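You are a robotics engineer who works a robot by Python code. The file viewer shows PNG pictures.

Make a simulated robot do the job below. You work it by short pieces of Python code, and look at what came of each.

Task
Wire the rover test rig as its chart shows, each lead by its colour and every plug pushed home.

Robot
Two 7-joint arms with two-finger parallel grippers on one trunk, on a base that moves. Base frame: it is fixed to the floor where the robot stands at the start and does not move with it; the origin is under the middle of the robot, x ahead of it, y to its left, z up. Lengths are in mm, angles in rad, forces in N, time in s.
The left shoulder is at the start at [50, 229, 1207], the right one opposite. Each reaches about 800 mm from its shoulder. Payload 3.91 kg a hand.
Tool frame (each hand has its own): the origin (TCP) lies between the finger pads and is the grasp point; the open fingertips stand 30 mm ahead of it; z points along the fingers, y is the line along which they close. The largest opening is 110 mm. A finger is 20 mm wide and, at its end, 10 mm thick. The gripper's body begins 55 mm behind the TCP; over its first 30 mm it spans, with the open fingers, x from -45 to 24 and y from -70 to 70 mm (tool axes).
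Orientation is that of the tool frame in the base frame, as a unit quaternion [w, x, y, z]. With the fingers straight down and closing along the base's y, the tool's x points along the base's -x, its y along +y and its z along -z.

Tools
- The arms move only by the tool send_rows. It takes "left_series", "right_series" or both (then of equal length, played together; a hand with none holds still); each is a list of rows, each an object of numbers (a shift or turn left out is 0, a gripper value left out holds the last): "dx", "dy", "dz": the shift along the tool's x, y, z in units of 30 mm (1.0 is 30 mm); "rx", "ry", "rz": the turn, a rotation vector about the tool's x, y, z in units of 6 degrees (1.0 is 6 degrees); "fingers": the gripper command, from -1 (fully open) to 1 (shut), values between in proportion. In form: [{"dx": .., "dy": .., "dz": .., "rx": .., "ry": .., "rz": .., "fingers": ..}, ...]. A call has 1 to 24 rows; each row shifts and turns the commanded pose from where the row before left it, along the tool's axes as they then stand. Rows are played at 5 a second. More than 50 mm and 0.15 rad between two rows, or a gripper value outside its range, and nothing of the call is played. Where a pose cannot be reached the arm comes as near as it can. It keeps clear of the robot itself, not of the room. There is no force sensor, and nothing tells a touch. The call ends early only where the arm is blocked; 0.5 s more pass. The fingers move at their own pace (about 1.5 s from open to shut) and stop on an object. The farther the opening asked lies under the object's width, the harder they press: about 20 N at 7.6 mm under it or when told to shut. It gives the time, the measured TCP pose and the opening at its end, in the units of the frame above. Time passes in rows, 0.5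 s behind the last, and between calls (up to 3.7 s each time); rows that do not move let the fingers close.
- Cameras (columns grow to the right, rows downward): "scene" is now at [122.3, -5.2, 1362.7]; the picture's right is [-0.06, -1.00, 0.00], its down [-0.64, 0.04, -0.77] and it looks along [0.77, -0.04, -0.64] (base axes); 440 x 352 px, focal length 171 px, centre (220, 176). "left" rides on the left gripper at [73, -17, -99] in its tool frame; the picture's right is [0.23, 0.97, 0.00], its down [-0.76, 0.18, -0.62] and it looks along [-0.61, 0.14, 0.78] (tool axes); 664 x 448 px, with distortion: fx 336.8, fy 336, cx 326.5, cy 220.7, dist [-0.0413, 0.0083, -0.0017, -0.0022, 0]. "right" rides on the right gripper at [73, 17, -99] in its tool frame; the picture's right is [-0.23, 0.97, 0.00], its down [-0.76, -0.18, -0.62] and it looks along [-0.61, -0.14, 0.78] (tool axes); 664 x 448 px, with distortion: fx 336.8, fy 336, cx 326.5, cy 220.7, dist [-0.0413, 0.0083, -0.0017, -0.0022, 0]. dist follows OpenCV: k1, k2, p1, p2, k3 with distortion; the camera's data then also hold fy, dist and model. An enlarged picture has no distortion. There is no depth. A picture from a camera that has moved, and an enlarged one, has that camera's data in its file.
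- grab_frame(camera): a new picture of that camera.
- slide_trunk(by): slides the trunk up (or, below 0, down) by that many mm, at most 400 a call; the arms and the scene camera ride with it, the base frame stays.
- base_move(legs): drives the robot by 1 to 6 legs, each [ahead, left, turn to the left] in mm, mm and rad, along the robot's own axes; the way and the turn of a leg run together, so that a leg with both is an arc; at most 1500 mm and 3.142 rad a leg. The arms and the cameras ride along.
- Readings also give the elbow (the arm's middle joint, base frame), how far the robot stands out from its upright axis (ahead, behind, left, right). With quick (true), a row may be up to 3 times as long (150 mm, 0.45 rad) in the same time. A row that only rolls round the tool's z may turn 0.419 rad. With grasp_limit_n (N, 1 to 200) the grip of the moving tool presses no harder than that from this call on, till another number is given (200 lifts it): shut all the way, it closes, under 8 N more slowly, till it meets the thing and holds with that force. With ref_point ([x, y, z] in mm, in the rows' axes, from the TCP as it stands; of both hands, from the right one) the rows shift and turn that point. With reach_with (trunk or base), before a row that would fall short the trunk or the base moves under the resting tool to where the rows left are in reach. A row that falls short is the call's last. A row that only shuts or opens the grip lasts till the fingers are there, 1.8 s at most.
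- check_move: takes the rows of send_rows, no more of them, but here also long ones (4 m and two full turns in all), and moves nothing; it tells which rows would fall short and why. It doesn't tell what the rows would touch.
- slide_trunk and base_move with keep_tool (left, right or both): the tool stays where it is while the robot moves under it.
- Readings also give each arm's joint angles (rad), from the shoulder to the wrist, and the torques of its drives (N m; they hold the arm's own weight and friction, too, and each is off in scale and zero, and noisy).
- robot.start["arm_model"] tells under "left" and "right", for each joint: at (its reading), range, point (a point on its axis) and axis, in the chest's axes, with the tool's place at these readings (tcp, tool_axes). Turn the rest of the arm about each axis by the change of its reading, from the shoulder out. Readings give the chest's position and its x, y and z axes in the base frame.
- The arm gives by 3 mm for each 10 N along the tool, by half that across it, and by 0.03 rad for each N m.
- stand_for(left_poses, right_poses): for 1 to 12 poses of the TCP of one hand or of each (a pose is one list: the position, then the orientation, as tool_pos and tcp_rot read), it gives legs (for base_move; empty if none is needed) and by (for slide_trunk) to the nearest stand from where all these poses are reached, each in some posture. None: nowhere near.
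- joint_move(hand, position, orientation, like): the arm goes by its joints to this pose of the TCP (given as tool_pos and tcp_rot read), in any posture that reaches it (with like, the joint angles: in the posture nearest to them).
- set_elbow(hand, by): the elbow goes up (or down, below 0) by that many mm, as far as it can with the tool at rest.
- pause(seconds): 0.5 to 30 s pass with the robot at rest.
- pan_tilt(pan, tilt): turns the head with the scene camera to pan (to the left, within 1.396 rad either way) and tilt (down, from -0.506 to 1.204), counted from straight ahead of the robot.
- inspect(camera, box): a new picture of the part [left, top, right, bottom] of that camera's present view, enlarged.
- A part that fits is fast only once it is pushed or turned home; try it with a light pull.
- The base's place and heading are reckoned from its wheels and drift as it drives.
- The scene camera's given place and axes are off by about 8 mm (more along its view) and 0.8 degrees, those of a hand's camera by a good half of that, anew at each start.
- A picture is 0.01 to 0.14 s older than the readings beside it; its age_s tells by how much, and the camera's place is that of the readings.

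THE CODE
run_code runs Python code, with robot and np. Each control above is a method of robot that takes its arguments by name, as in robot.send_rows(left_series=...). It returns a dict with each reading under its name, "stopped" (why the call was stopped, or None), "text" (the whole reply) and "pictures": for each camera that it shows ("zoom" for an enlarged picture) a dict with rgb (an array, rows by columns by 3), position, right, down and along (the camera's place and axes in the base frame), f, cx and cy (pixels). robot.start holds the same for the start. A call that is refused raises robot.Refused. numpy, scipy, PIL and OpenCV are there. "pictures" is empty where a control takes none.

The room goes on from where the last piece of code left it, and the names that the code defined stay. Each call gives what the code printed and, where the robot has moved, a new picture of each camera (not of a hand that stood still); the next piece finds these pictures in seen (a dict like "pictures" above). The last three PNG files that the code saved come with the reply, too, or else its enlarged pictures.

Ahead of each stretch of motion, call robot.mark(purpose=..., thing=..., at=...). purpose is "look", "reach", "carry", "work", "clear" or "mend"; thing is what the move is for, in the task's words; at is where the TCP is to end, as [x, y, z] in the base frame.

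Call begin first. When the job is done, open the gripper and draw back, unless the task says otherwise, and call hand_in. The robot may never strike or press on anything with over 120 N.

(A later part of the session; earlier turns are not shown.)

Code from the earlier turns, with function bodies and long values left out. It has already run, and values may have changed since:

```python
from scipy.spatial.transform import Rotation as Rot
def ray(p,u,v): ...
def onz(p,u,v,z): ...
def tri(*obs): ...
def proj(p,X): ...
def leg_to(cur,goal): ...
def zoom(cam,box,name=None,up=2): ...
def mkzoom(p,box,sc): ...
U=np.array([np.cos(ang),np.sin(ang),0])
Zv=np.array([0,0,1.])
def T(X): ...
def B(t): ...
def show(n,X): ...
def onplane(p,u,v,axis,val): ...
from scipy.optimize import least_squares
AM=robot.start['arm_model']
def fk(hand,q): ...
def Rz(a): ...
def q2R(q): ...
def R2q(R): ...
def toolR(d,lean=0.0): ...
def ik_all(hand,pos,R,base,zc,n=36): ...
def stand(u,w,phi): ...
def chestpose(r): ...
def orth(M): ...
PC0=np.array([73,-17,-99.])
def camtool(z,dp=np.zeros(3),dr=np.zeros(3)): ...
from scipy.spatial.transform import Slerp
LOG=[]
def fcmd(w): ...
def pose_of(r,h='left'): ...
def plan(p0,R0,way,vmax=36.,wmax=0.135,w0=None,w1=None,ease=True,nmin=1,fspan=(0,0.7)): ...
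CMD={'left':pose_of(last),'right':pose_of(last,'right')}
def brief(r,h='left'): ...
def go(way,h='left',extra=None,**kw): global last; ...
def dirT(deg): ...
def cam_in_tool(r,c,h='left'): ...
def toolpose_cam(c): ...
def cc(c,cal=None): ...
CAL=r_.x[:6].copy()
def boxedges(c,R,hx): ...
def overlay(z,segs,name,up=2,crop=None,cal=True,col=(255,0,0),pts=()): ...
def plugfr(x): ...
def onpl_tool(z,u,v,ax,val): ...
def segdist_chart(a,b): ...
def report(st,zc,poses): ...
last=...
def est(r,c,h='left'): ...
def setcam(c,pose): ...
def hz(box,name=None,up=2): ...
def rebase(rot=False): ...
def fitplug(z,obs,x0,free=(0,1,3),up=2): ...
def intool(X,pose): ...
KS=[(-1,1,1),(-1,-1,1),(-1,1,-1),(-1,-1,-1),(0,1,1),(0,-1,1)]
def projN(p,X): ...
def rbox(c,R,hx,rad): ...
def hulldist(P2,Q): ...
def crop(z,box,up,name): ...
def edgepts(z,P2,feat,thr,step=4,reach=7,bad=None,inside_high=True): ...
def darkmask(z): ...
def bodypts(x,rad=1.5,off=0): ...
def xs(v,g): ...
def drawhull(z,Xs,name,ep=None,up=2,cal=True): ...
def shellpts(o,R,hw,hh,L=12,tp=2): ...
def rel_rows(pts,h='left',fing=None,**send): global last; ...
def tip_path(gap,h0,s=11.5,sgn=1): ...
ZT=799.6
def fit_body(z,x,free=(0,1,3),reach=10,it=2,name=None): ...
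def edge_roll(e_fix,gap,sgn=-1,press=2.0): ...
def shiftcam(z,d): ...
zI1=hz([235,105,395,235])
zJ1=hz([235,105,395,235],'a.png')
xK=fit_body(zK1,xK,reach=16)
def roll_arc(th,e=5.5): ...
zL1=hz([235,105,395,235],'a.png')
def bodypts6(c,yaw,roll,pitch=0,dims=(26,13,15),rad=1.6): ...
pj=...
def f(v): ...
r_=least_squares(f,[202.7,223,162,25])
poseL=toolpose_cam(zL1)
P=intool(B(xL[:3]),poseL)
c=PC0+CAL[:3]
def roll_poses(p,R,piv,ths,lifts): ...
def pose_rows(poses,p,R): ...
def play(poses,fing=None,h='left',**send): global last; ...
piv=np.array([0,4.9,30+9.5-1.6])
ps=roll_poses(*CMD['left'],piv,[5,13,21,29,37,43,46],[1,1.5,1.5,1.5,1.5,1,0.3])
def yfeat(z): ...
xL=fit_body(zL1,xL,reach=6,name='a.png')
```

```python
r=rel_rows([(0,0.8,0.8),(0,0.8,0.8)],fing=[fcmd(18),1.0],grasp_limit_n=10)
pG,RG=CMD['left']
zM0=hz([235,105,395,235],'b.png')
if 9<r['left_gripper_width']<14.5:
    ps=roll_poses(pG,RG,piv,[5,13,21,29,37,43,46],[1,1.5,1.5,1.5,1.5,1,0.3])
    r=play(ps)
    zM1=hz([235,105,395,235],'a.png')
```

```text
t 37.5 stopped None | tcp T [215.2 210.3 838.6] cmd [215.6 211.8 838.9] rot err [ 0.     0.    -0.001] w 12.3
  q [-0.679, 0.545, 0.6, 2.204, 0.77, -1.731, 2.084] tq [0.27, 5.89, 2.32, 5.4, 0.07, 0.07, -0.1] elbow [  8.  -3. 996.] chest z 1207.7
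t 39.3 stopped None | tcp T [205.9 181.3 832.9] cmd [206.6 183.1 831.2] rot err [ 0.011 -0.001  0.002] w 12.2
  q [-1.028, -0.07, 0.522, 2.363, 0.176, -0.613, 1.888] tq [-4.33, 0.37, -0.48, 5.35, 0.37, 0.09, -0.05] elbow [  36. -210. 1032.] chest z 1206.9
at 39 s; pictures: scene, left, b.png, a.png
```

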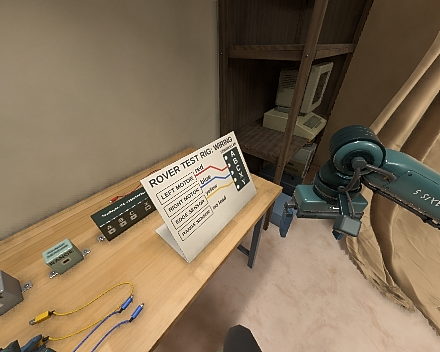

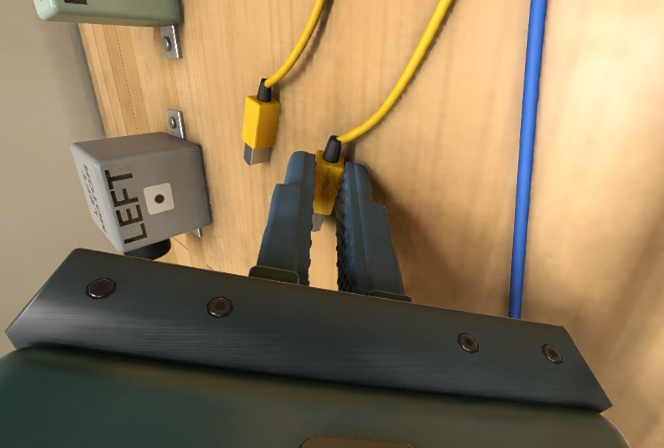

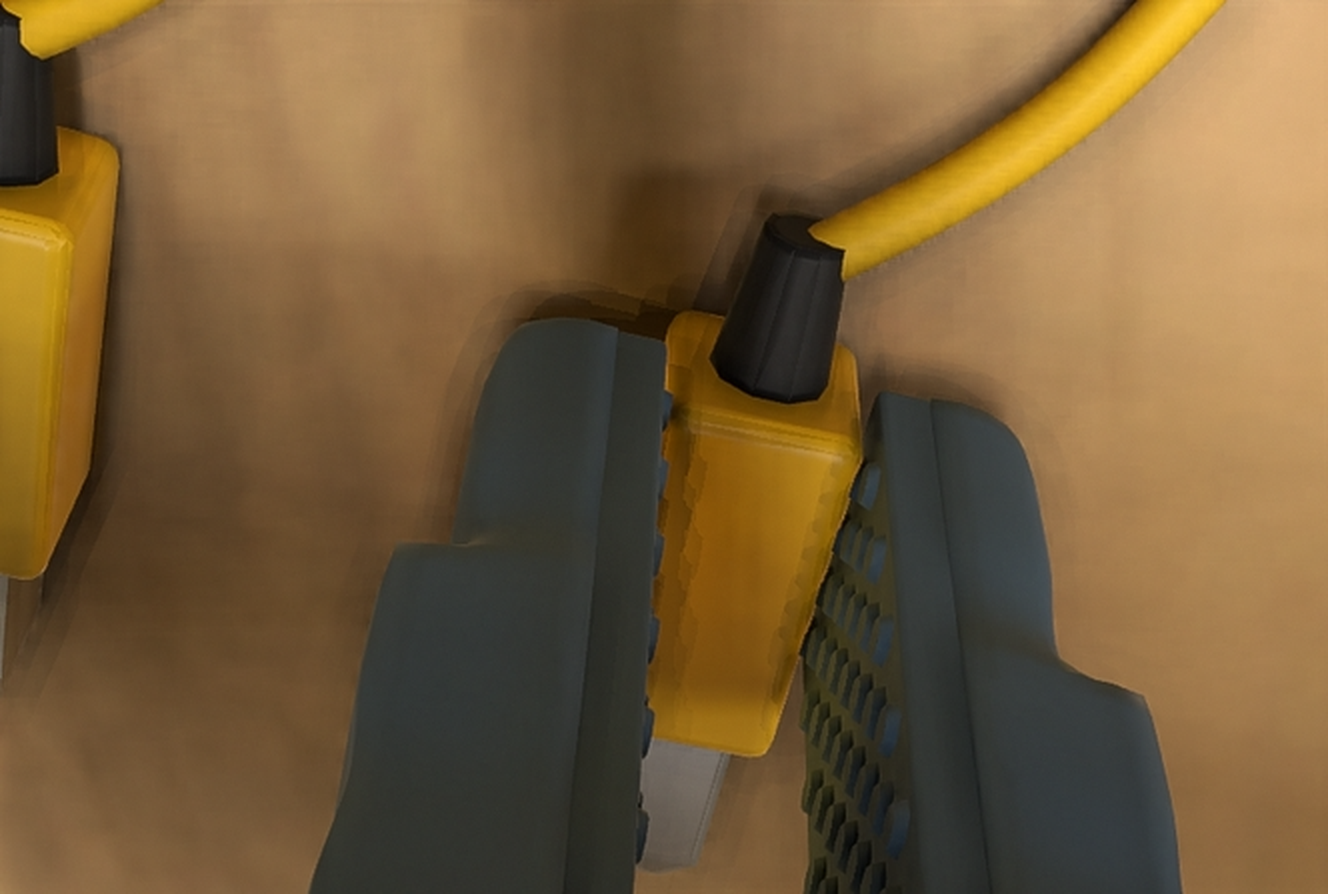

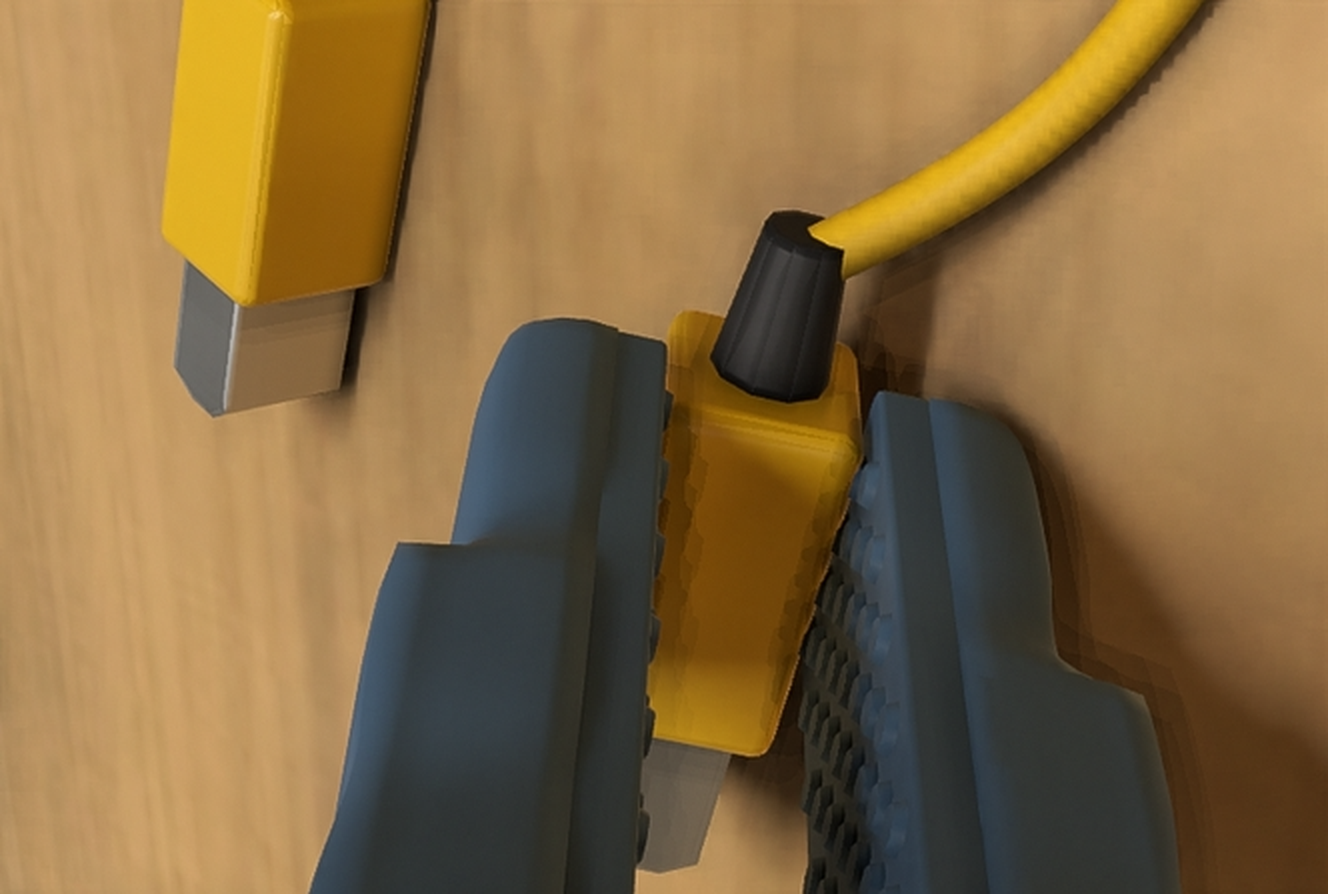

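```python
pe,Re=toolpose_cam(zM1); print('pivot height',(pe+Re@piv)[2]-1.6-ZT,'outer tip corner',(pe+Re@[0,6.1+10,30])[2]-ZT)
fw=RG[:,1].copy(); fw[2]=0; fw/=np.linalg.norm(fw)
(p40,R40),=roll_poses(pG,RG,piv,[40],[0])
ps=[(p40,R40),(p40+[0,0,0.9]+1.0*fw,R40),(p40+[0,0,0.9]+2*fw,R40)]+[(p40+[0,0,0.9]+d*fw,R40) for d in (4.5,7.5,10.5,13.5)]
r=play(ps,fing=[None,fcmd(15.5)]+[None]*5)
zN1=hz([235,105,395,235],'a.png')
```

```text
pivot height 1.780440374186469 outer tip corner 0.6875025167142894
t 41.0 stopped None | tcp T [204.3 173.6 834. ] cmd [203.6 173.5 834.1] rot err [-0.     0.001  0.003] w 15.2
  q [-1.052, -0.01, 0.527, 2.41, 0.223, -0.764, 1.927] tq [-4.18, 1.34, 0.99, 6.4, -0.02, 0.39, -0.13] elbow [  19. -199. 1038.] chest z 1207.3
at 41 s; pictures: scene, left, a.png
```

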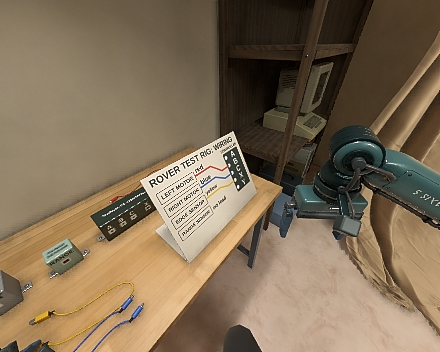

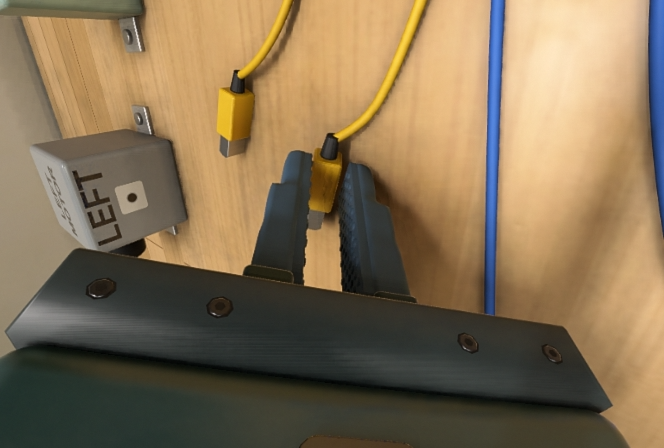

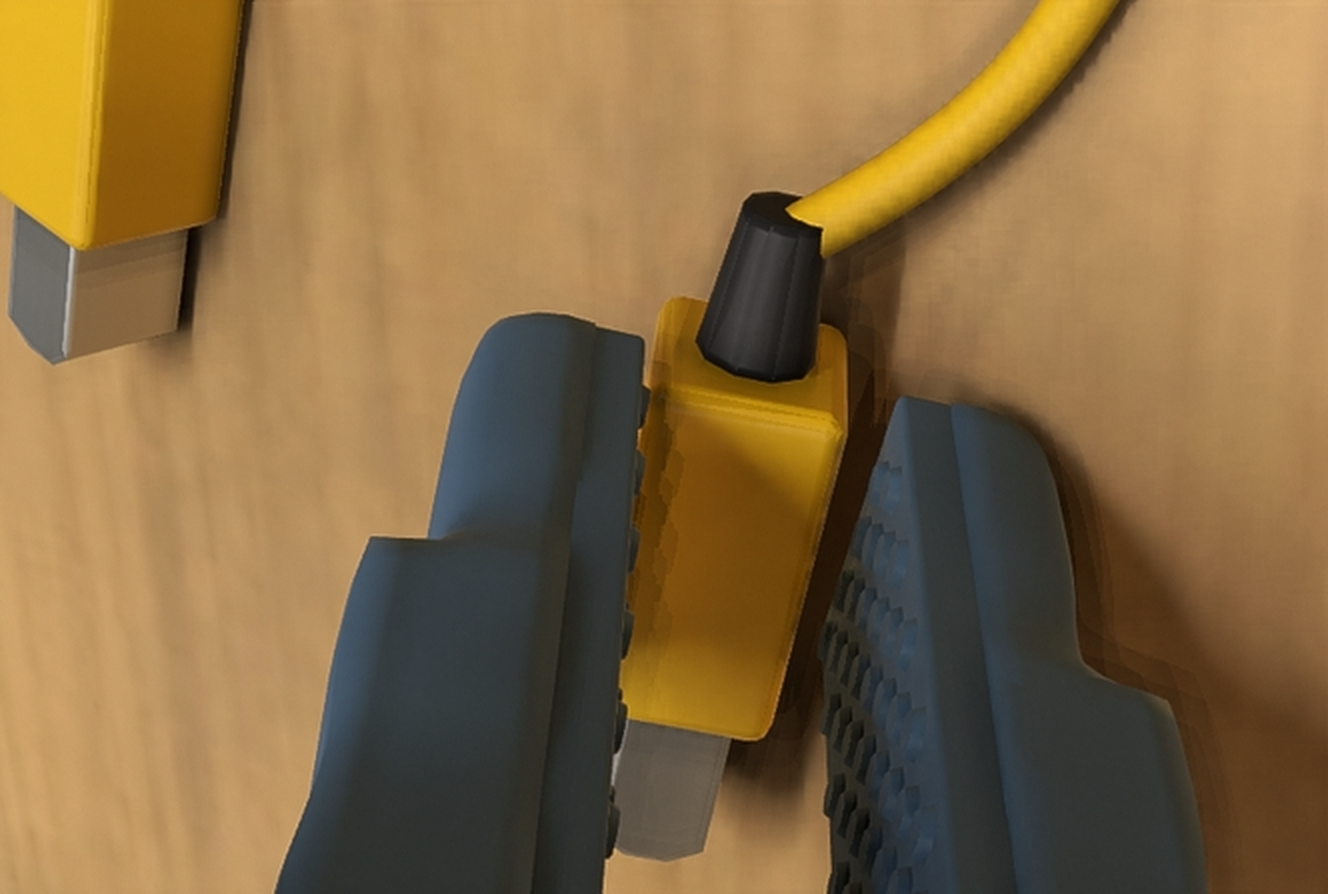

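```python
def toolcam(z): return camtool(z,CAL[:3],CAL[3:])
def plug_in_tool(v):
    """v: x,y,z of the body's front centre in the tool, yaw, pitch, roll (deg)"""
    R=np.array([[-1,0,0],[0,1,0],[0,0,-1.]])@Rot.from_euler('zyx',[v[3],v[4],v[5]],degrees=True).as_matrix()
    return np.array(v[:3],float),R
def body_tool(v,dims):
    o,R=plug_in_tool(v); return rbox(o-R[:,0]*dims[0]/2,R,np.array(dims)/2,1.6)
def fit_tool(z,v,dims,free=(0,1,2,3,4,5),reach=8,name=None,prior=(9,9,9,9,4,9),extra=None):
    v=np.array(v,float); v0=v.copy(); free=list(free); c=toolcam(z)
    for k in range(3):
        ep=edgepts(z,projN(c,body_tool(v,dims)),yfeat(z),0.45,bad=darkmask(z),reach=reach if k==0 else 5,step=3)
        def f(u):
            y=v.copy(); y[free]=u; return np.r_[hulldist(projN(c,body_tool(y,dims)),ep),((y-v0)/np.array(prior))]
        r_=least_squares(f,v[free],loss='soft_l1'); v[free]=r_.x
    print('in tool',v.round(2),len(ep),'res %.2f'%np.abs(r_.fun[:-6]).mean())
    if name:
        o,R=plug_in_tool(v); hw,hh=(4,6) if dims[1]<14 else (6,4)
        drawhull(c,[body_tool(v,dims),shellpts(o,R,hw,hh,14)],name,ep,cal=False)
    return v
vM=fit_tool(zM1,[-17,0,32,0,0,0],(26,13,15),free=(0,1,2),name='b.png')
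vN=fit_tool(zN1,[-16.5,-1,33,0,0,0],(26,13,15),free=(0,1,2,3,5),name='a.png')
base=last['robot x, y, heading']
aH=dirT(-30); PH=B([430,100,925])
def RR(a,xdir):
    z=-np.array(a); x=np.array(xdir,float); return np.column_stack([x,np.cross(z,x),z])
R1=RR(aH,Zv); R2=RR(aH,dirT(-120))
for zc in (1207,1270):
  for nm,h,p,R in (('L','left',PH-17*aH+[0,0,32],toolR(aH)),('R1','right',PH+33*aH,R1),('R2','right',PH+33*aH,R2),('Rpre','right',PH+90*aH,R1)):
    res=ik_all(h,p,R,base,zc); print(zc,nm,[s[0] for s in res]); 
    for s in res[::4]: print('    ',s[0],s[1].round(2),T(s[2]).round())
print(last['right_joint angles'],T(last['right_tool_pos']))
```

```text
in tool [-17.74   0.06  31.99   0.     0.     0.  ] 85 res 1.11
in tool [-17.06   0.12  32.75   2.1    0.     1.54] 119 res 0.47
1207 L [60, 75, 90, 105, 120]
     60 [ 0.43  0.93 -0.57  2.44  1.15 -1.97 -0.1 ] [ 153.  207. 1038.]
     120 [ 2.21  0.94 -2.57  2.44  1.47 -1.01  0.15] [ 205.  250. 1308.]
1207 R1 [0, 15, 30, 45, 60, 75, 90, 105, 120, 135]
     0 [ 0.22 -0.16 -0.61  1.4  -1.6   1.32 -1.46] [ 542. -301.  914.]
     60 [ 0.78  0.18 -1.45  1.4  -0.58  0.72 -1.82] [ 707. -293.  988.]
     120 [ 1.39 -0.03 -2.34  1.4   0.94  0.86 -2.76] [ 735. -193. 1137.]
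1207 R2 []
1207 Rpre [0, 15, 30, 45, 60, 75, 90, 105, 120, 135]
     0 [ 0.21 -0.11 -0.47  1.44 -1.58  1.46 -1.46] [ 552. -315.  911.]
     60 [ 0.74  0.3  -1.35  1.44 -0.63  0.84 -1.79] [ 722. -330.  987.]
     120 [ 1.39  0.12 -2.32  1.44  0.78  0.9  -2.69] [ 765. -231. 1138.]
1270 L [45, 60, 75, 90, 105, 120]
     45 [ 0.09  0.71 -0.39  2.36  0.78 -2.01 -0.37] [ 138.  137. 1033.]
     105 [ 1.62  1.09 -2.15  2.36  1.19 -1.19  0.15] [ 189.  266. 1266.]
1270 R1 [0, 15, 30, 45, 60, 75, 90, 105, 120, 135]
     0 [ 0.24 -0.17 -0.61  1.17 -1.54  1.32 -1.69] [ 544. -296.  979.]
     60 [ 0.71  0.11 -1.5   1.17 -0.48  0.83 -2.03] [ 683. -284. 1036.]
     120 [ 1.22 -0.1  -2.4   1.17  0.87  0.95 -2.75] [ 709. -190. 1151.]
1270 R2 []
1270 Rpre [0, 15, 30, 45, 60, 75, 90, 105, 120, 135]
     0 [ 0.23 -0.12 -0.47  1.22 -1.56  1.46 -1.67] [ 554. -312.  975.]
     60 [ 0.68  0.23 -1.39  1.22 -0.57  0.94 -1.98] [ 700. -319. 1034.]
     120 [ 1.23  0.05 -2.36  1.22  0.73  0.99 -2.69] [ 741. -223. 1153.]
[1.105, 0.785, -0.969, 2.136, -1.719, 1.957, -1.918] [ 739.48611908 -162.75186537 1034.        ]
at 41 s; pictures: b.png, a.png
```

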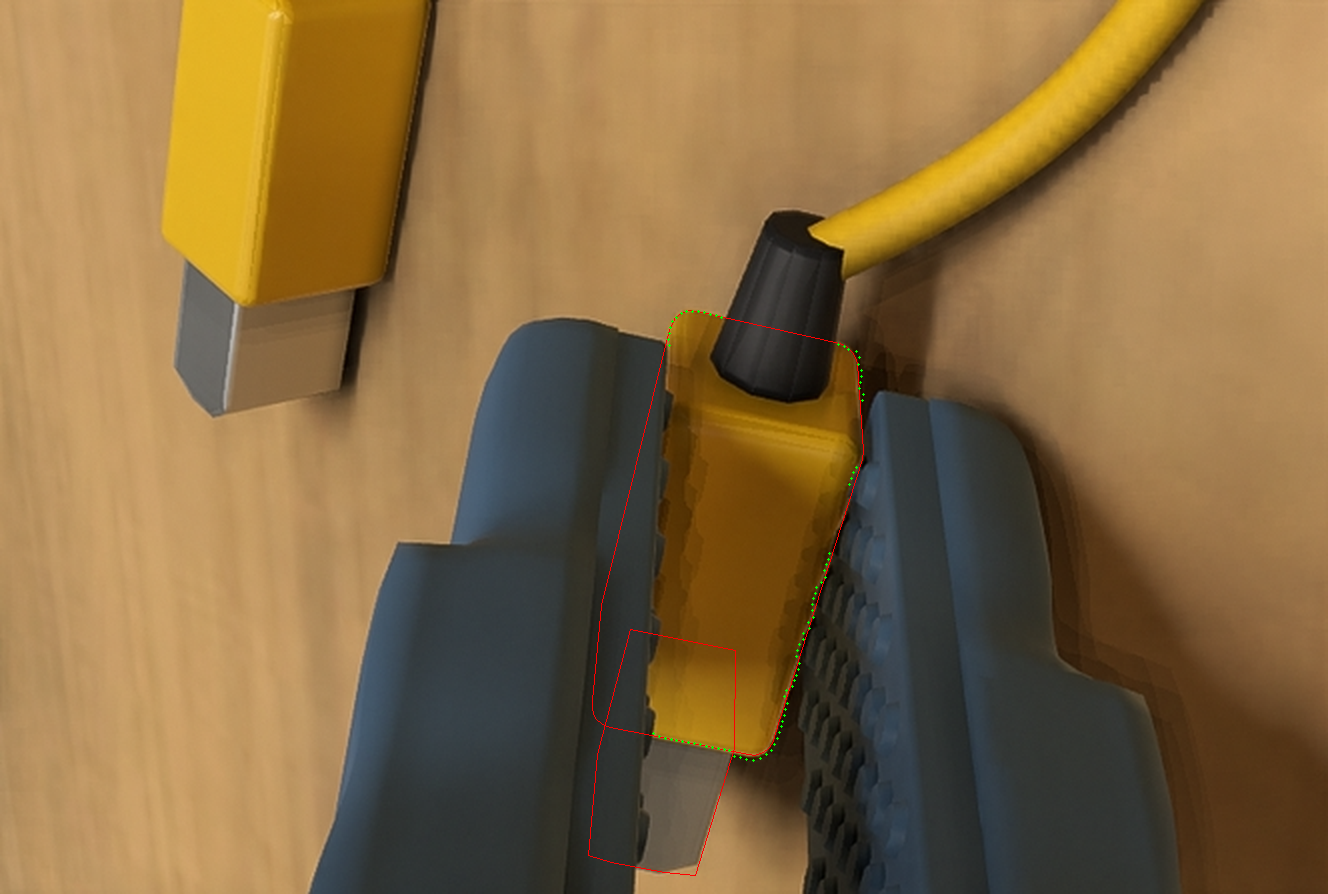

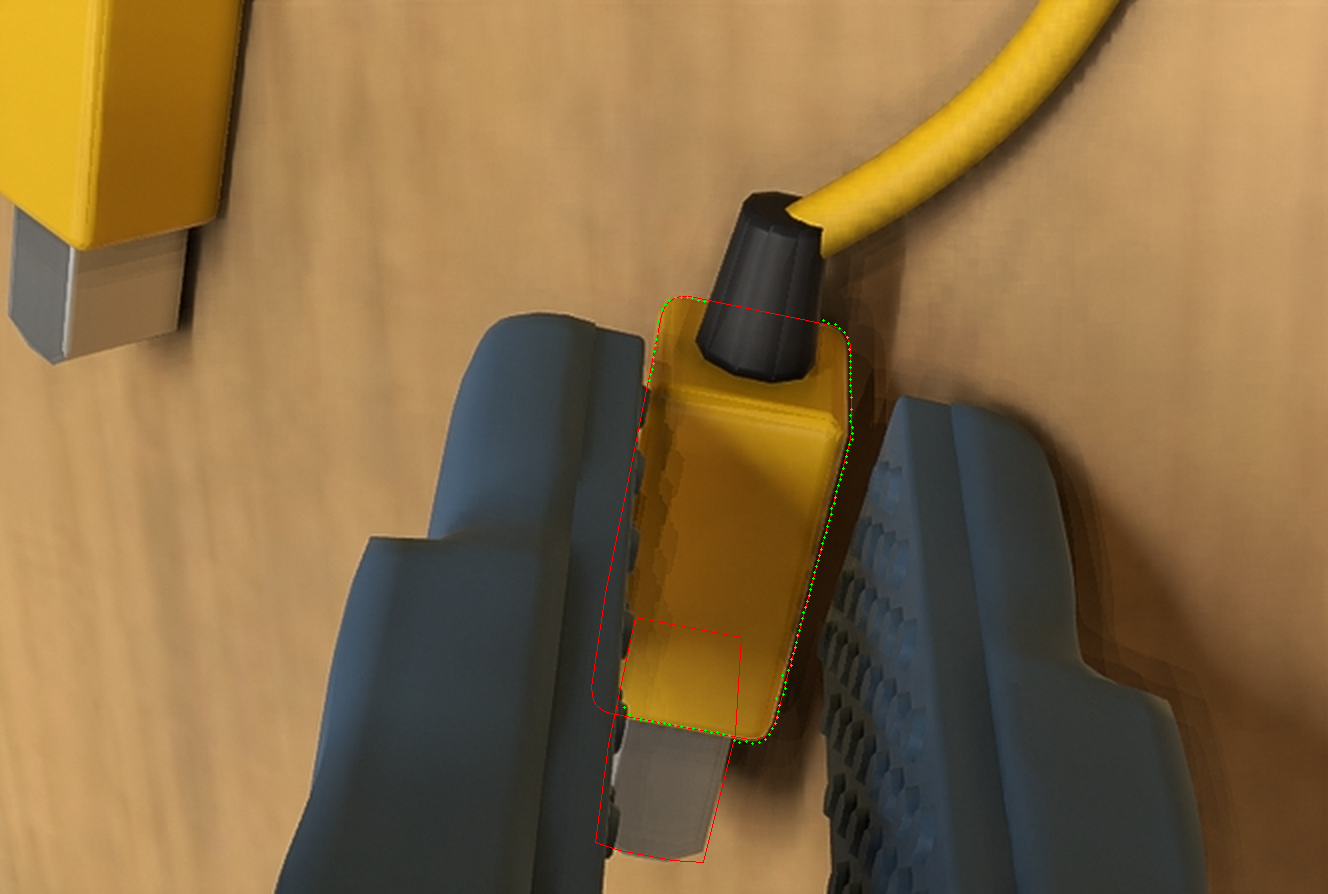

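```python
def LH(psi):
    z=dirT(psi); x=-Zv; return np.column_stack([x,np.cross(z,x),z])
for psi,P_ in ((25,[460,130,975]),(35,[450,150,975])):
  PH=B(P_); RL=LH(psi)
  for nm,h,p,R in (('L','left',PH-RL@[-17,0,32],RL),('R1','right',PH+[0,0,33],toolR(dirT(psi))),('R2+','right',PH+[0,0,33],toolR(dirT(psi+90))),('R2-','right',PH+[0,0,33],toolR(dirT(psi-90))),('Rpre','right',PH+[0,0,70],toolR(dirT(psi)))):
    res=ik_all(h,p,R,base,1207); print(psi,nm,[s[0] for s in res]); 
    for s in res[::4]: print('    ',s[0],s[1].round(2),T(s[2]).round())
```

```text
25 L [0, 15, 30, 45, 60, 75, 90, 105, 120, 135]
     0 [-0.75 -0.39  0.38  2.38 -1.55  0.78  1.54] [ 154. -244.  983.]
     60 [-0.9   0.55 -0.06  2.38  1.16  0.26 -0.86] [ -24.  -38. 1027.]
     120 [ 0.3   1.32 -1.59  2.38  1.7   1.23 -1.05] [  68.  207. 1115.]
25 R1 []
25 R2+ []
25 R2- []
25 Rpre []
35 L [0, 15, 30, 45, 60, 75, 90, 105, 120, 135]
     0 [-0.83 -0.27  0.24  2.39 -1.48  0.43  1.47] [ 115. -234.  991.]
     60 [-0.85  0.68 -0.21  2.39  1.55  0.58 -1.24] [ -23.    2. 1031.]
     120 [ 0.76  1.22 -2.1   2.39  1.85  1.56 -1.1 ] [ 113.  229. 1111.]
35 R1 []
35 R2+ []
35 R2- []
35 Rpre []
at 41 s; pictures: none, as the robot has not moved
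```

```python
for psi,P_ in ((5,[495,70,960]),(15,[510,90,960])):
  PH=B(P_); RL=LH(psi)
  for nm,h,p,R in (('L','left',PH-RL@[-17,0,32],RL),('R1','right',PH+[0,0,33],toolR(dirT(psi))),('R2+','right',PH+[0,0,33],toolR(dirT(psi+90))),('R2-','right',PH+[0,0,33],toolR(dirT(psi-90))),('Rpre','right',PH+[0,0,70],toolR(dirT(psi)))):
    res=ik_all(h,p,R,base,1207); print(psi,nm,[s[0] for s in res]); 
    for s in res[::4]: print('    ',s[0],s[1].round(2),T(s[2]).round())
  rows,_=plan(*CMD['right'][:0],*pose_of(last,'right'),[(PH+[0,0,75],toolR(dirT(psi))),(PH+[0,0,33],toolR(dirT(psi)))]); print(len(rows),robot.check_move(right_series=rows)['text'])
```

```text
5 L [0, 15, 30, 45, 60]
     0 [-0.7  -0.3   0.34  2.31  1.58 -1.04 -1.58] [ 145. -220.  967.]
     60 [-0.8   0.6  -0.11  2.31  2.86 -0.2  -2.55] [ -11.  -14. 1013.]
5 R1 [45, 60, 75, 90, 105, 120, 135, 150]
     45 [ 1.04 -0.28 -1.19  1.51 -2.17  2.01 -1.  ] [ 650. -160. 1066.]
     105 [ 1.71 -0.22 -1.77  1.51 -1.42  1.35 -0.86] [ 692. -148. 1245.]
5 R2+ [45, 60, 75, 90, 105, 120, 135, 150]
     45 [ 1.04 -0.28 -1.19  1.51 -2.17  2.01 -2.57] [ 650. -160. 1066.]
     105 [ 1.71 -0.22 -1.77  1.51 -1.42  1.35 -2.43] [ 692. -148. 1245.]
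5 R2- [45, 60, 75, 90, 105, 120, 135, 150]
     45 [ 1.04 -0.28 -1.19  1.51 -2.17  2.01  0.57] [ 650. -160. 1066.]
     105 [ 1.71 -0.22 -1.77  1.51 -1.42  1.35  0.71] [ 692. -148. 1245.]
5 Rpre [60, 75, 90, 105, 120, 135, 150]
     60 [ 1.24 -0.26 -1.24  1.51 -1.94  1.95 -0.91] [ 673. -149. 1116.]
     120 [ 1.95 -0.25 -1.86  1.51 -1.16  1.24 -0.92] [ 673. -155. 1311.]
15 every row is in reach
15 L [0, 15, 30, 45, 60, 75, 90, 105, 120]
     0 [-0.75 -0.12  0.13  2.31 -1.54  0.59  1.53] [  97. -192.  969.]
     60 [-0.62  0.81 -0.41  2.31  1.45  0.41 -1.1 ] [   5.   58. 1017.]
     120 [ 1.05  1.05 -2.36  2.31  1.82  1.38 -1.02] [ 173.  248. 1113.]
15 R1 [45, 60, 75, 90, 105, 120, 135]
     45 [ 1.04 -0.32 -1.13  1.41 -2.24  2.01 -1.28] [ 642. -154. 1067.]
     105 [ 1.7  -0.24 -1.77  1.41 -1.4   1.36 -1.12] [ 688. -145. 1242.]
15 R2+ [45, 60, 75, 90, 105, 120, 135]
     45 [ 1.04 -0.32 -1.13  1.41 -2.24  2.01 -2.85] [ 642. -154. 1067.]
     105 [ 1.7  -0.24 -1.77  1.41 -1.4   1.36 -2.69] [ 688. -145. 1242.]
15 R2- [45, 60, 75, 90, 105, 120, 135]
     45 [ 1.04 -0.32 -1.13  1.41 -2.24  2.01  0.29] [ 642. -154. 1067.]
     105 [ 1.7  -0.24 -1.77  1.41 -1.4   1.36  0.45] [ 688. -145. 1242.]
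15 Rpre [60, 75, 90, 105, 120, 135, 150]
     60 [ 1.26 -0.28 -1.23  1.41 -1.96  1.93 -1.17] [ 670. -145. 1123.]
     120 [ 1.93 -0.26 -1.88  1.41 -1.14  1.26 -1.18] [ 670. -150. 1305.]
16 every row is in reach
at 41 s; pictures: scene
```

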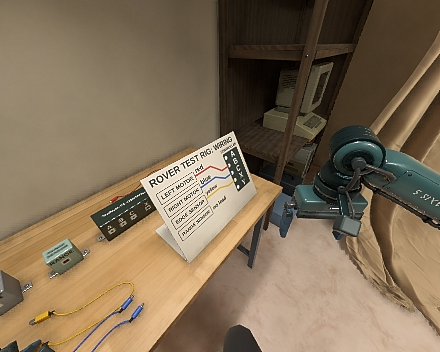

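```python
def sim(hand,poses,q0,base,zc):
    Rb=Rz(base[2]); o=np.array([base[0],base[1],zc]); q=np.array(q0,float); rg=np.array(AM[hand]['range']); out=[]
    for p,R in poses:
        pl=Rb.T@(p-o); Rl=Rb.T@R; qp=q.copy()
        def f(q):
            a,b,_=fk(hand,q); return np.r_[a-pl,200*Rot.from_matrix(b@Rl.T).as_rotvec(),3*(q-qp)]
        q=least_squares(f,np.clip(q,rg[:,0]+1e-3,rg[:,1]-1e-3),bounds=(rg[:,0],rg[:,1]),max_nfev=30).x; out.append(q.copy())
    return np.array(out)
HANDPTS=np.array([[x,y,z] for x in(-45,24) for y in(-70,70) for z in(-55,-120)]+[[105,y,-110] for y in(-40,40)]+[[65,y,-85] for y in(-40,40)]+[[x,y,30] for x in(-10,10) for y in(-18,18)],float)
def lowest(poses): return [round(float((p+HANDPTS@R.T)[:,2].min()-ZT)) for p,R in poses]
PH=B([495,70,960]); RLH=LH(5); pin=np.array([-17,0,32.7]); pLH=PH-RLH@pin
p0,R0=CMD['left']; sl=Slerp([0,1],Rot.from_matrix([R0,RLH]))
print(np.degrees(Rot.from_matrix(R0.T@RLH).magnitude()))
way=[(p0+[0,0,45]+5*U,sl(0.06).as_matrix()),(B([300,150,935]),sl(0.45).as_matrix()),(pLH,RLH)]
rowsL,posesL=plan(p0,R0,way); print(len(rowsL),lowest(posesL))
print(sim('left',posesL,last['left_joint angles'],base,1207)[::2].round(2))
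print(robot.check_move(left_series=rowsL)['text'])
```

```text
137.06162831699078
19 [21, 49, 63, 75, 80, 81, 82, 80, 69, 58, 49, 42, 36, 32, 30, 30, 32, 36, 38]
[[-1.09 -0.    0.54  2.47  0.22 -0.75  1.91]
 [-1.15 -0.08  0.56  2.51  0.3  -0.53  1.62]
 [-1.15 -0.18  0.52  2.51  0.5  -0.33  1.14]
 [-1.15 -0.2   0.45  2.51  0.87 -0.2   0.52]
 [-1.09 -0.27  0.44  2.48  1.6  -0.29 -0.48]
 [-0.99 -0.36  0.47  2.42  1.82 -0.53 -0.94]
 [-0.93 -0.35  0.45  2.37  1.86 -0.68 -1.21]
 [-0.87 -0.3   0.4   2.34  1.83 -0.78 -1.4 ]
 [-0.8  -0.23  0.33  2.32  1.74 -0.85 -1.53]
 [-0.74 -0.17  0.26  2.31  1.64 -0.89 -1.59]]
left hand would fall short: row 2, 3 (row 2: joint 4 at its end (1 is at the shoulder); short by 8.0 mm and 0.035 rad; another posture of the arm reaches the last pose; with reach_with the robot looks for a place from which the rows are in reach)
at 41 s; pictures: scene
```

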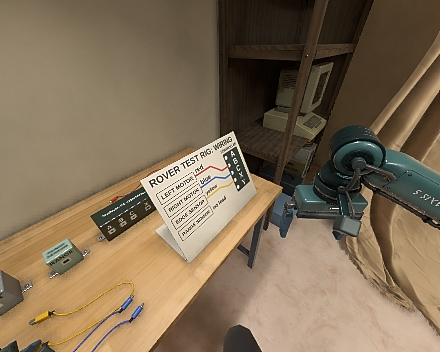

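```python
PH=B([500,75,985]); pLH=PH-RLH@pin
def lway(p0): return [(B([255,205,950]),sl(0.25).as_matrix()),(B([380,170,975]),sl(0.62).as_matrix()),(pLH,RLH)]
rowsL,posesL=plan(p0+[0,0,70],R0,lway(p0)); print(len(rowsL),lowest(posesL))
print(sim('left',posesL,last['left_joint angles'],base,1277)[::2].round(2))
robot.mark(purpose='mend',thing='yellow plug: turn it a quarter between the hands',at=pLH.round().tolist())
r=rel_rows([(0,0,0)],fing=[1.0],grasp_limit_n=200)
if r['left_gripper_width']>9:
    r=robot.slide_trunk(by=70); last=r; LOG.append(r)
    rebase(rot=True); CMD['right']=pose_of(r,'right'); brief(r)
    zO1=hz([235,105,395,235]); vO=fit_tool(zO1,[-17,0,32.7,0,0,0],(26,13,15),free=(0,1,2),name='a.png')
    rowsL,posesL=plan(*CMD['left'],lway(0)); print(robot.check_move(left_series=rowsL)['text'])
```

```text
19 [76, 89, 100, 110, 112, 112, 112, 111, 102, 93, 85, 77, 70, 65, 62, 61, 61, 62, 63]
[[-1.06 -0.    0.52  2.41  0.2  -0.72  1.9 ]
 [-1.06  0.03  0.49  2.42  0.11 -0.55  1.8 ]
 [-1.05  0.06  0.44  2.39  0.   -0.38  1.7 ]
 [-1.01  0.08  0.38  2.35 -0.12 -0.21  1.59]
 [-0.96  0.1   0.3   2.32 -0.25 -0.06  1.47]
 [-0.91  0.12  0.23  2.27 -0.37  0.08  1.35]
 [-0.87  0.17  0.17  2.21 -0.47  0.22  1.24]
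 [-0.83  0.23  0.11  2.17 -0.57  0.32  1.14]
 [-0.79  0.31  0.02  2.15 -0.69  0.38  1.04]
 [-0.75  0.37 -0.05  2.14 -0.78  0.4   0.98]]
t 41.7 stopped None | tcp T [204.5 173.5 833.9] cmd [203.6 173.5 834.1] rot err [ 0.002 -0.001  0.   ] w 12.4
  q [-1.052, -0.01, 0.527, 2.409, 0.223, -0.763, 1.925] tq [-4.35, 0.9, 0.8, 5.69, 0.02, 0.44, -0.09] elbow [  22. -200. 1036.] chest z 1207.3
t 43.1 stopped None | tcp T [203.9 172.2 903.7] cmd [204.2 172.9 903.3] rot err [ 0.     0.    -0.002] w 12.3
  q [-1.054, -0.007, 0.524, 2.407, 0.218, -0.763, 1.934] tq [-4.21, 1.34, 1.33, 6.69, -0.03, 0.65, -0.04] elbow [  23. -199. 1107.] chest z 1277.0
in tool [-17.92   0.14  33.17   0.     0.     0.  ] 70 res 1.15
every row is in reach
at 43 s; pictures: scene, right, left, a.png
```

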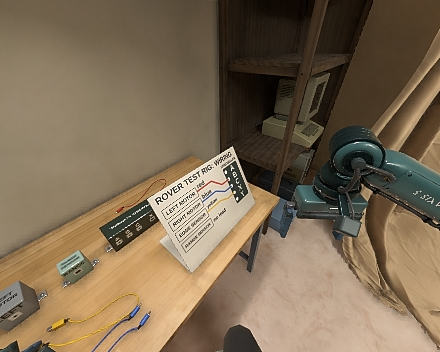

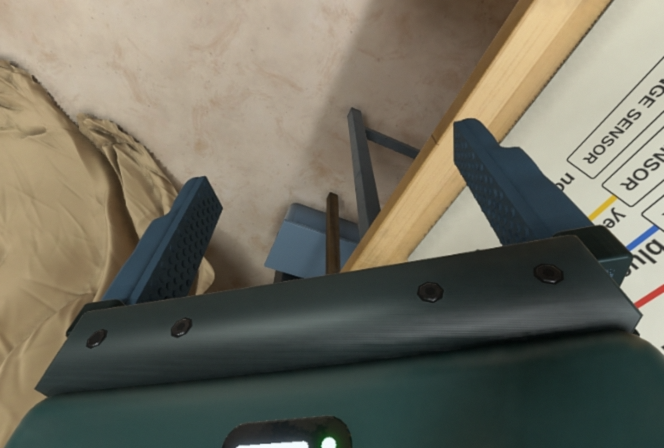

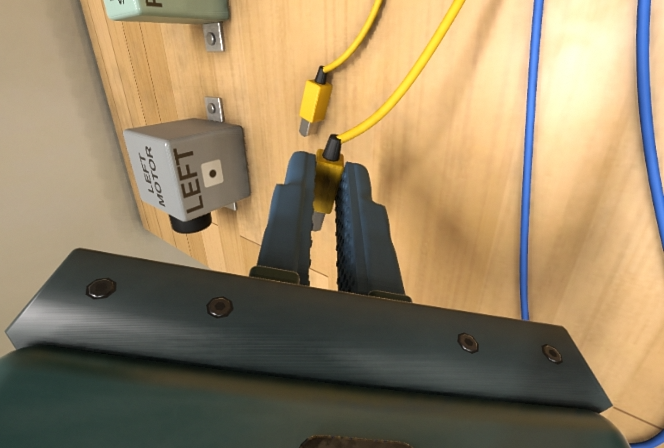

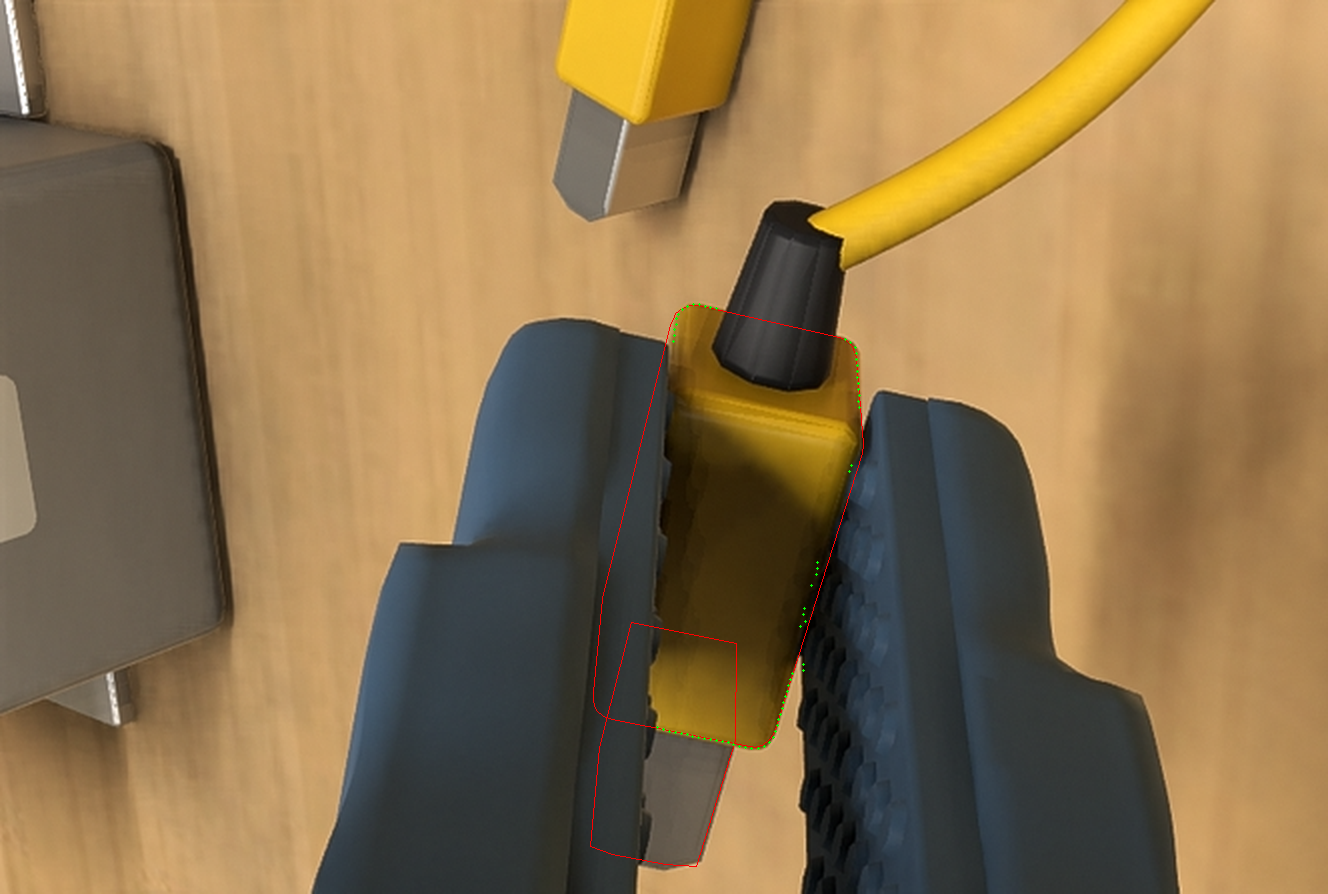

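```python
def go2(wayL,wayR,kwL={},kwR={},**send):
    global last
    a,pa=plan(*CMD['left'],wayL,**kwL); b,pb=plan(*CMD['right'],wayR,nmin=len(a),**kwR)
    if len(b)>len(a): a,pa=plan(*CMD['left'],wayL,nmin=len(b),**kwL)
    n=max(len(a),len(b)); a+= [{'dx':0.0}]*(n-len(a)); b+=[{'dx':0.0}]*(n-len(b))
    chk=robot.check_move(left_series=a,right_series=b)['text']; print(n,chk)
    if 'every row' not in chk: return None
    r=robot.send_rows(left_series=a,right_series=b,**send); CMD['left']=pa[-1]; CMD['right']=pb[-1]; last=r; LOG.append(r)
    brief(r); brief(r,'right')
    if r['stopped']: print(r['text'])
    return r
pin=np.array([-17.5,0,32.8]); pLH=PH-RLH@pin
RRH=toolR(dirT(5))
r=go2(lway(0),[(B([560,10,1085]),toolR(dirT(12))),(PH+[0,0,62],RRH)],kwR=dict(w0=110,w1=24))
if r: 
    zP1=hz([235,105,395,300],'a.png'); zP2=zoom('right',[250,90,430,250],'b.png')
```

```text
19 every row is in reach
t 47.4 stopped None | tcp T [465.5  72.3 967.6] cmd [467.3  72.1 967.5] rot err [-0.001 -0.006 -0.003] w 12.3
  q [-0.756, 0.37, -0.038, 2.136, -0.771, 0.421, 0.976] tq [-0.4, 1.93, 0.51, 7.18, 0.43, 0.78, -0.08] elbow [  19.  -72. 1053.] chest z 1276.9
t 47.4 stopped None | tcp T [ 498.5   74.8 1046.1] cmd [ 500.   75. 1047.] rot err [-0.002 -0.002 -0.002] w 24.3
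  q [1.382, -0.211, -1.527, 1.468, -1.763, 1.635, -0.888] tq [9.36, -1.38, 4.56, 0.56, -0.05, 0.02, -0.14] elbow [ 692. -155. 1221.] chest z 1276.9
at 47 s; pictures: scene, right, left, a.png, b.png
```

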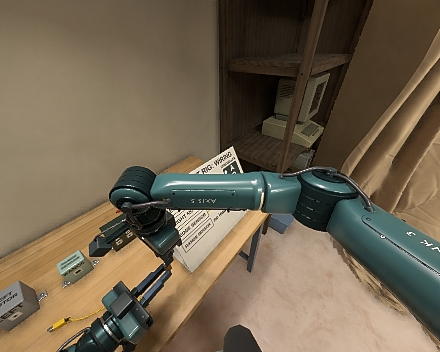

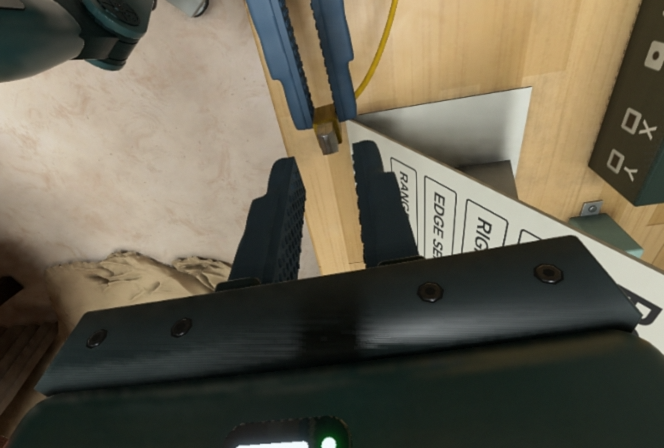

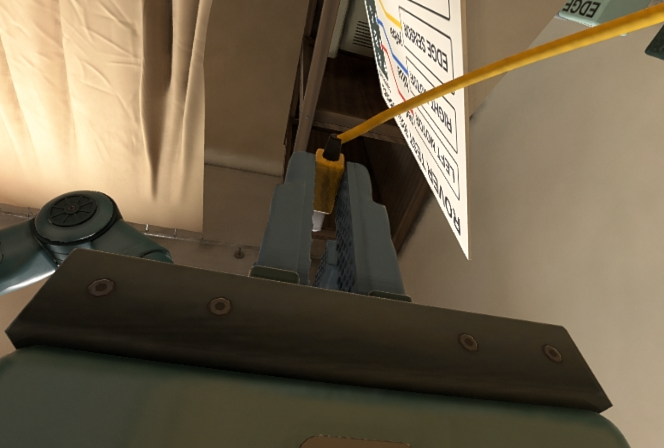

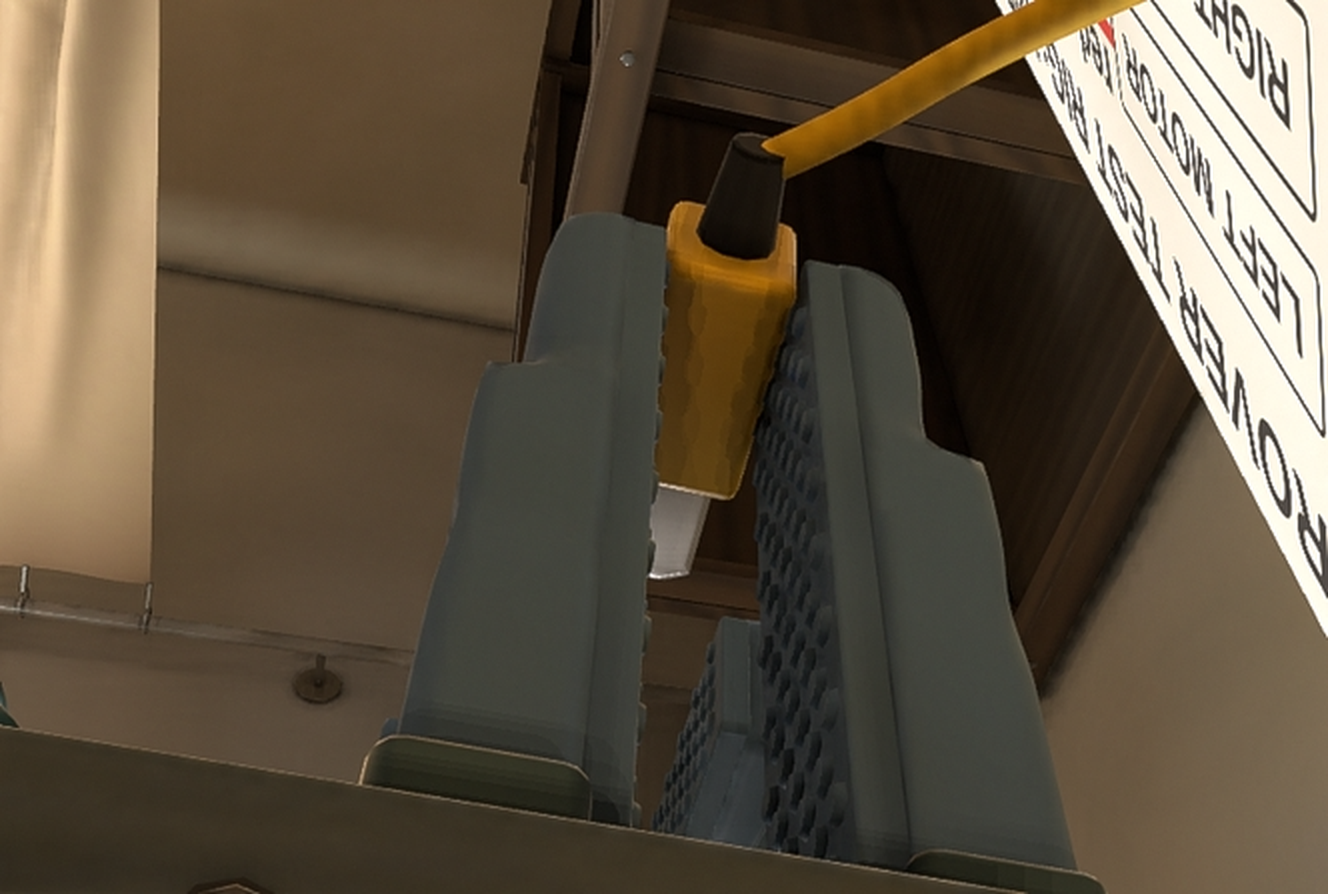

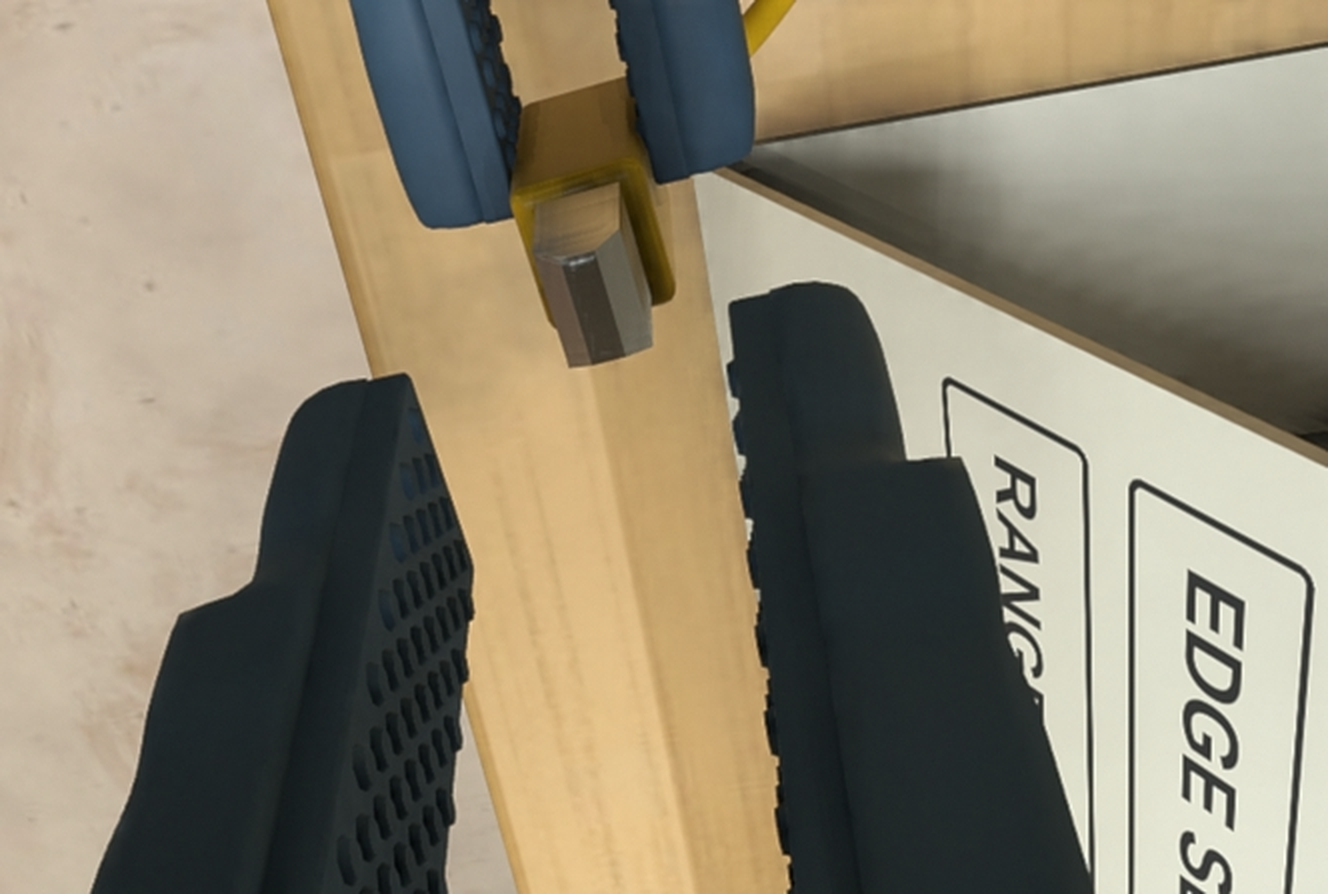

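```python
RC0R=orth(np.array([[-0.2269,0.9739,0.0],[-0.7620,-0.1779,-0.6227],[-0.6066,-0.1410,0.7824]]).T); PC0R=np.array([73,17,-99.])
def estR(r,c):
    p1,R1=pose_of(r,'right'); R2=orth(np.column_stack([c['right'],c['down'],c['along']]))@RC0R.T; p2=c['position']-R2@PC0R
    cp,cR=chestpose(r); a,b,_=fk('right',r['right_joint angles']); return 0.38*p1+0.38*p2+0.24*(cR@a+cp),orth(R1+R2+cR@b)
pl,Rl=est(last,robot.grab_frame(camera='left')['pictures']['left']); pr,Rr=estR(last,zP2)
Pf=pl+Rl@pin; print('plug front in R',(Rr.T@(Pf-pr)).round(1),'axis',(Rr.T@(-Rl[:,0])).round(3),'b',(Rr.T@Rl[:,1]).round(3))
for y in (-1,1):
    X=Rl.T@(pr+Rr@[10,y*12.9,30]-pl); print('R tip in L',X.round(1),(proj(toolcam(zP1),X)*2).round())
d=Rr.T@(Pf-pr); mv=np.array([d[0],d[1],d[2]-31.7])
robot.mark(purpose='mend',thing='yellow plug: right hand pinches its shell',at=(pr+Rr@mv).round().tolist())
r=rel_rows([mv*[1,1,0.55],mv*[1,1,0.9],mv],h='right')
zQ1=hz([265,140,385,260],'a.png'); zQ2=zoom('right',[270,120,400,230],'b.png')
```

```text
plug front in R [ 0.5  0.1 61.3] axis [ 0.004 -0.003 -1.   ] b [-0.001  1.    -0.003]
R tip in L [-48.9 -12.9  23.5] [503. 694.]
R tip in L [-48.8  12.9  23.4] [722. 732.]
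t 48.3 stopped None | tcp T [ 498.2   74.  1017.2] cmd [ 499.5   75.1 1017.4] rot err [-0.002  0.    -0.004] w 24.3
  q [1.339, -0.209, -1.578, 1.452, -1.799, 1.587, -0.895] tq [9.26, -3.2, 4.12, 0.7, -0.08, -0.02, -0.19] elbow [ 694. -156. 1207.] chest z 1276.9
at 48 s; pictures: scene, right, left, a.png, b.png
```

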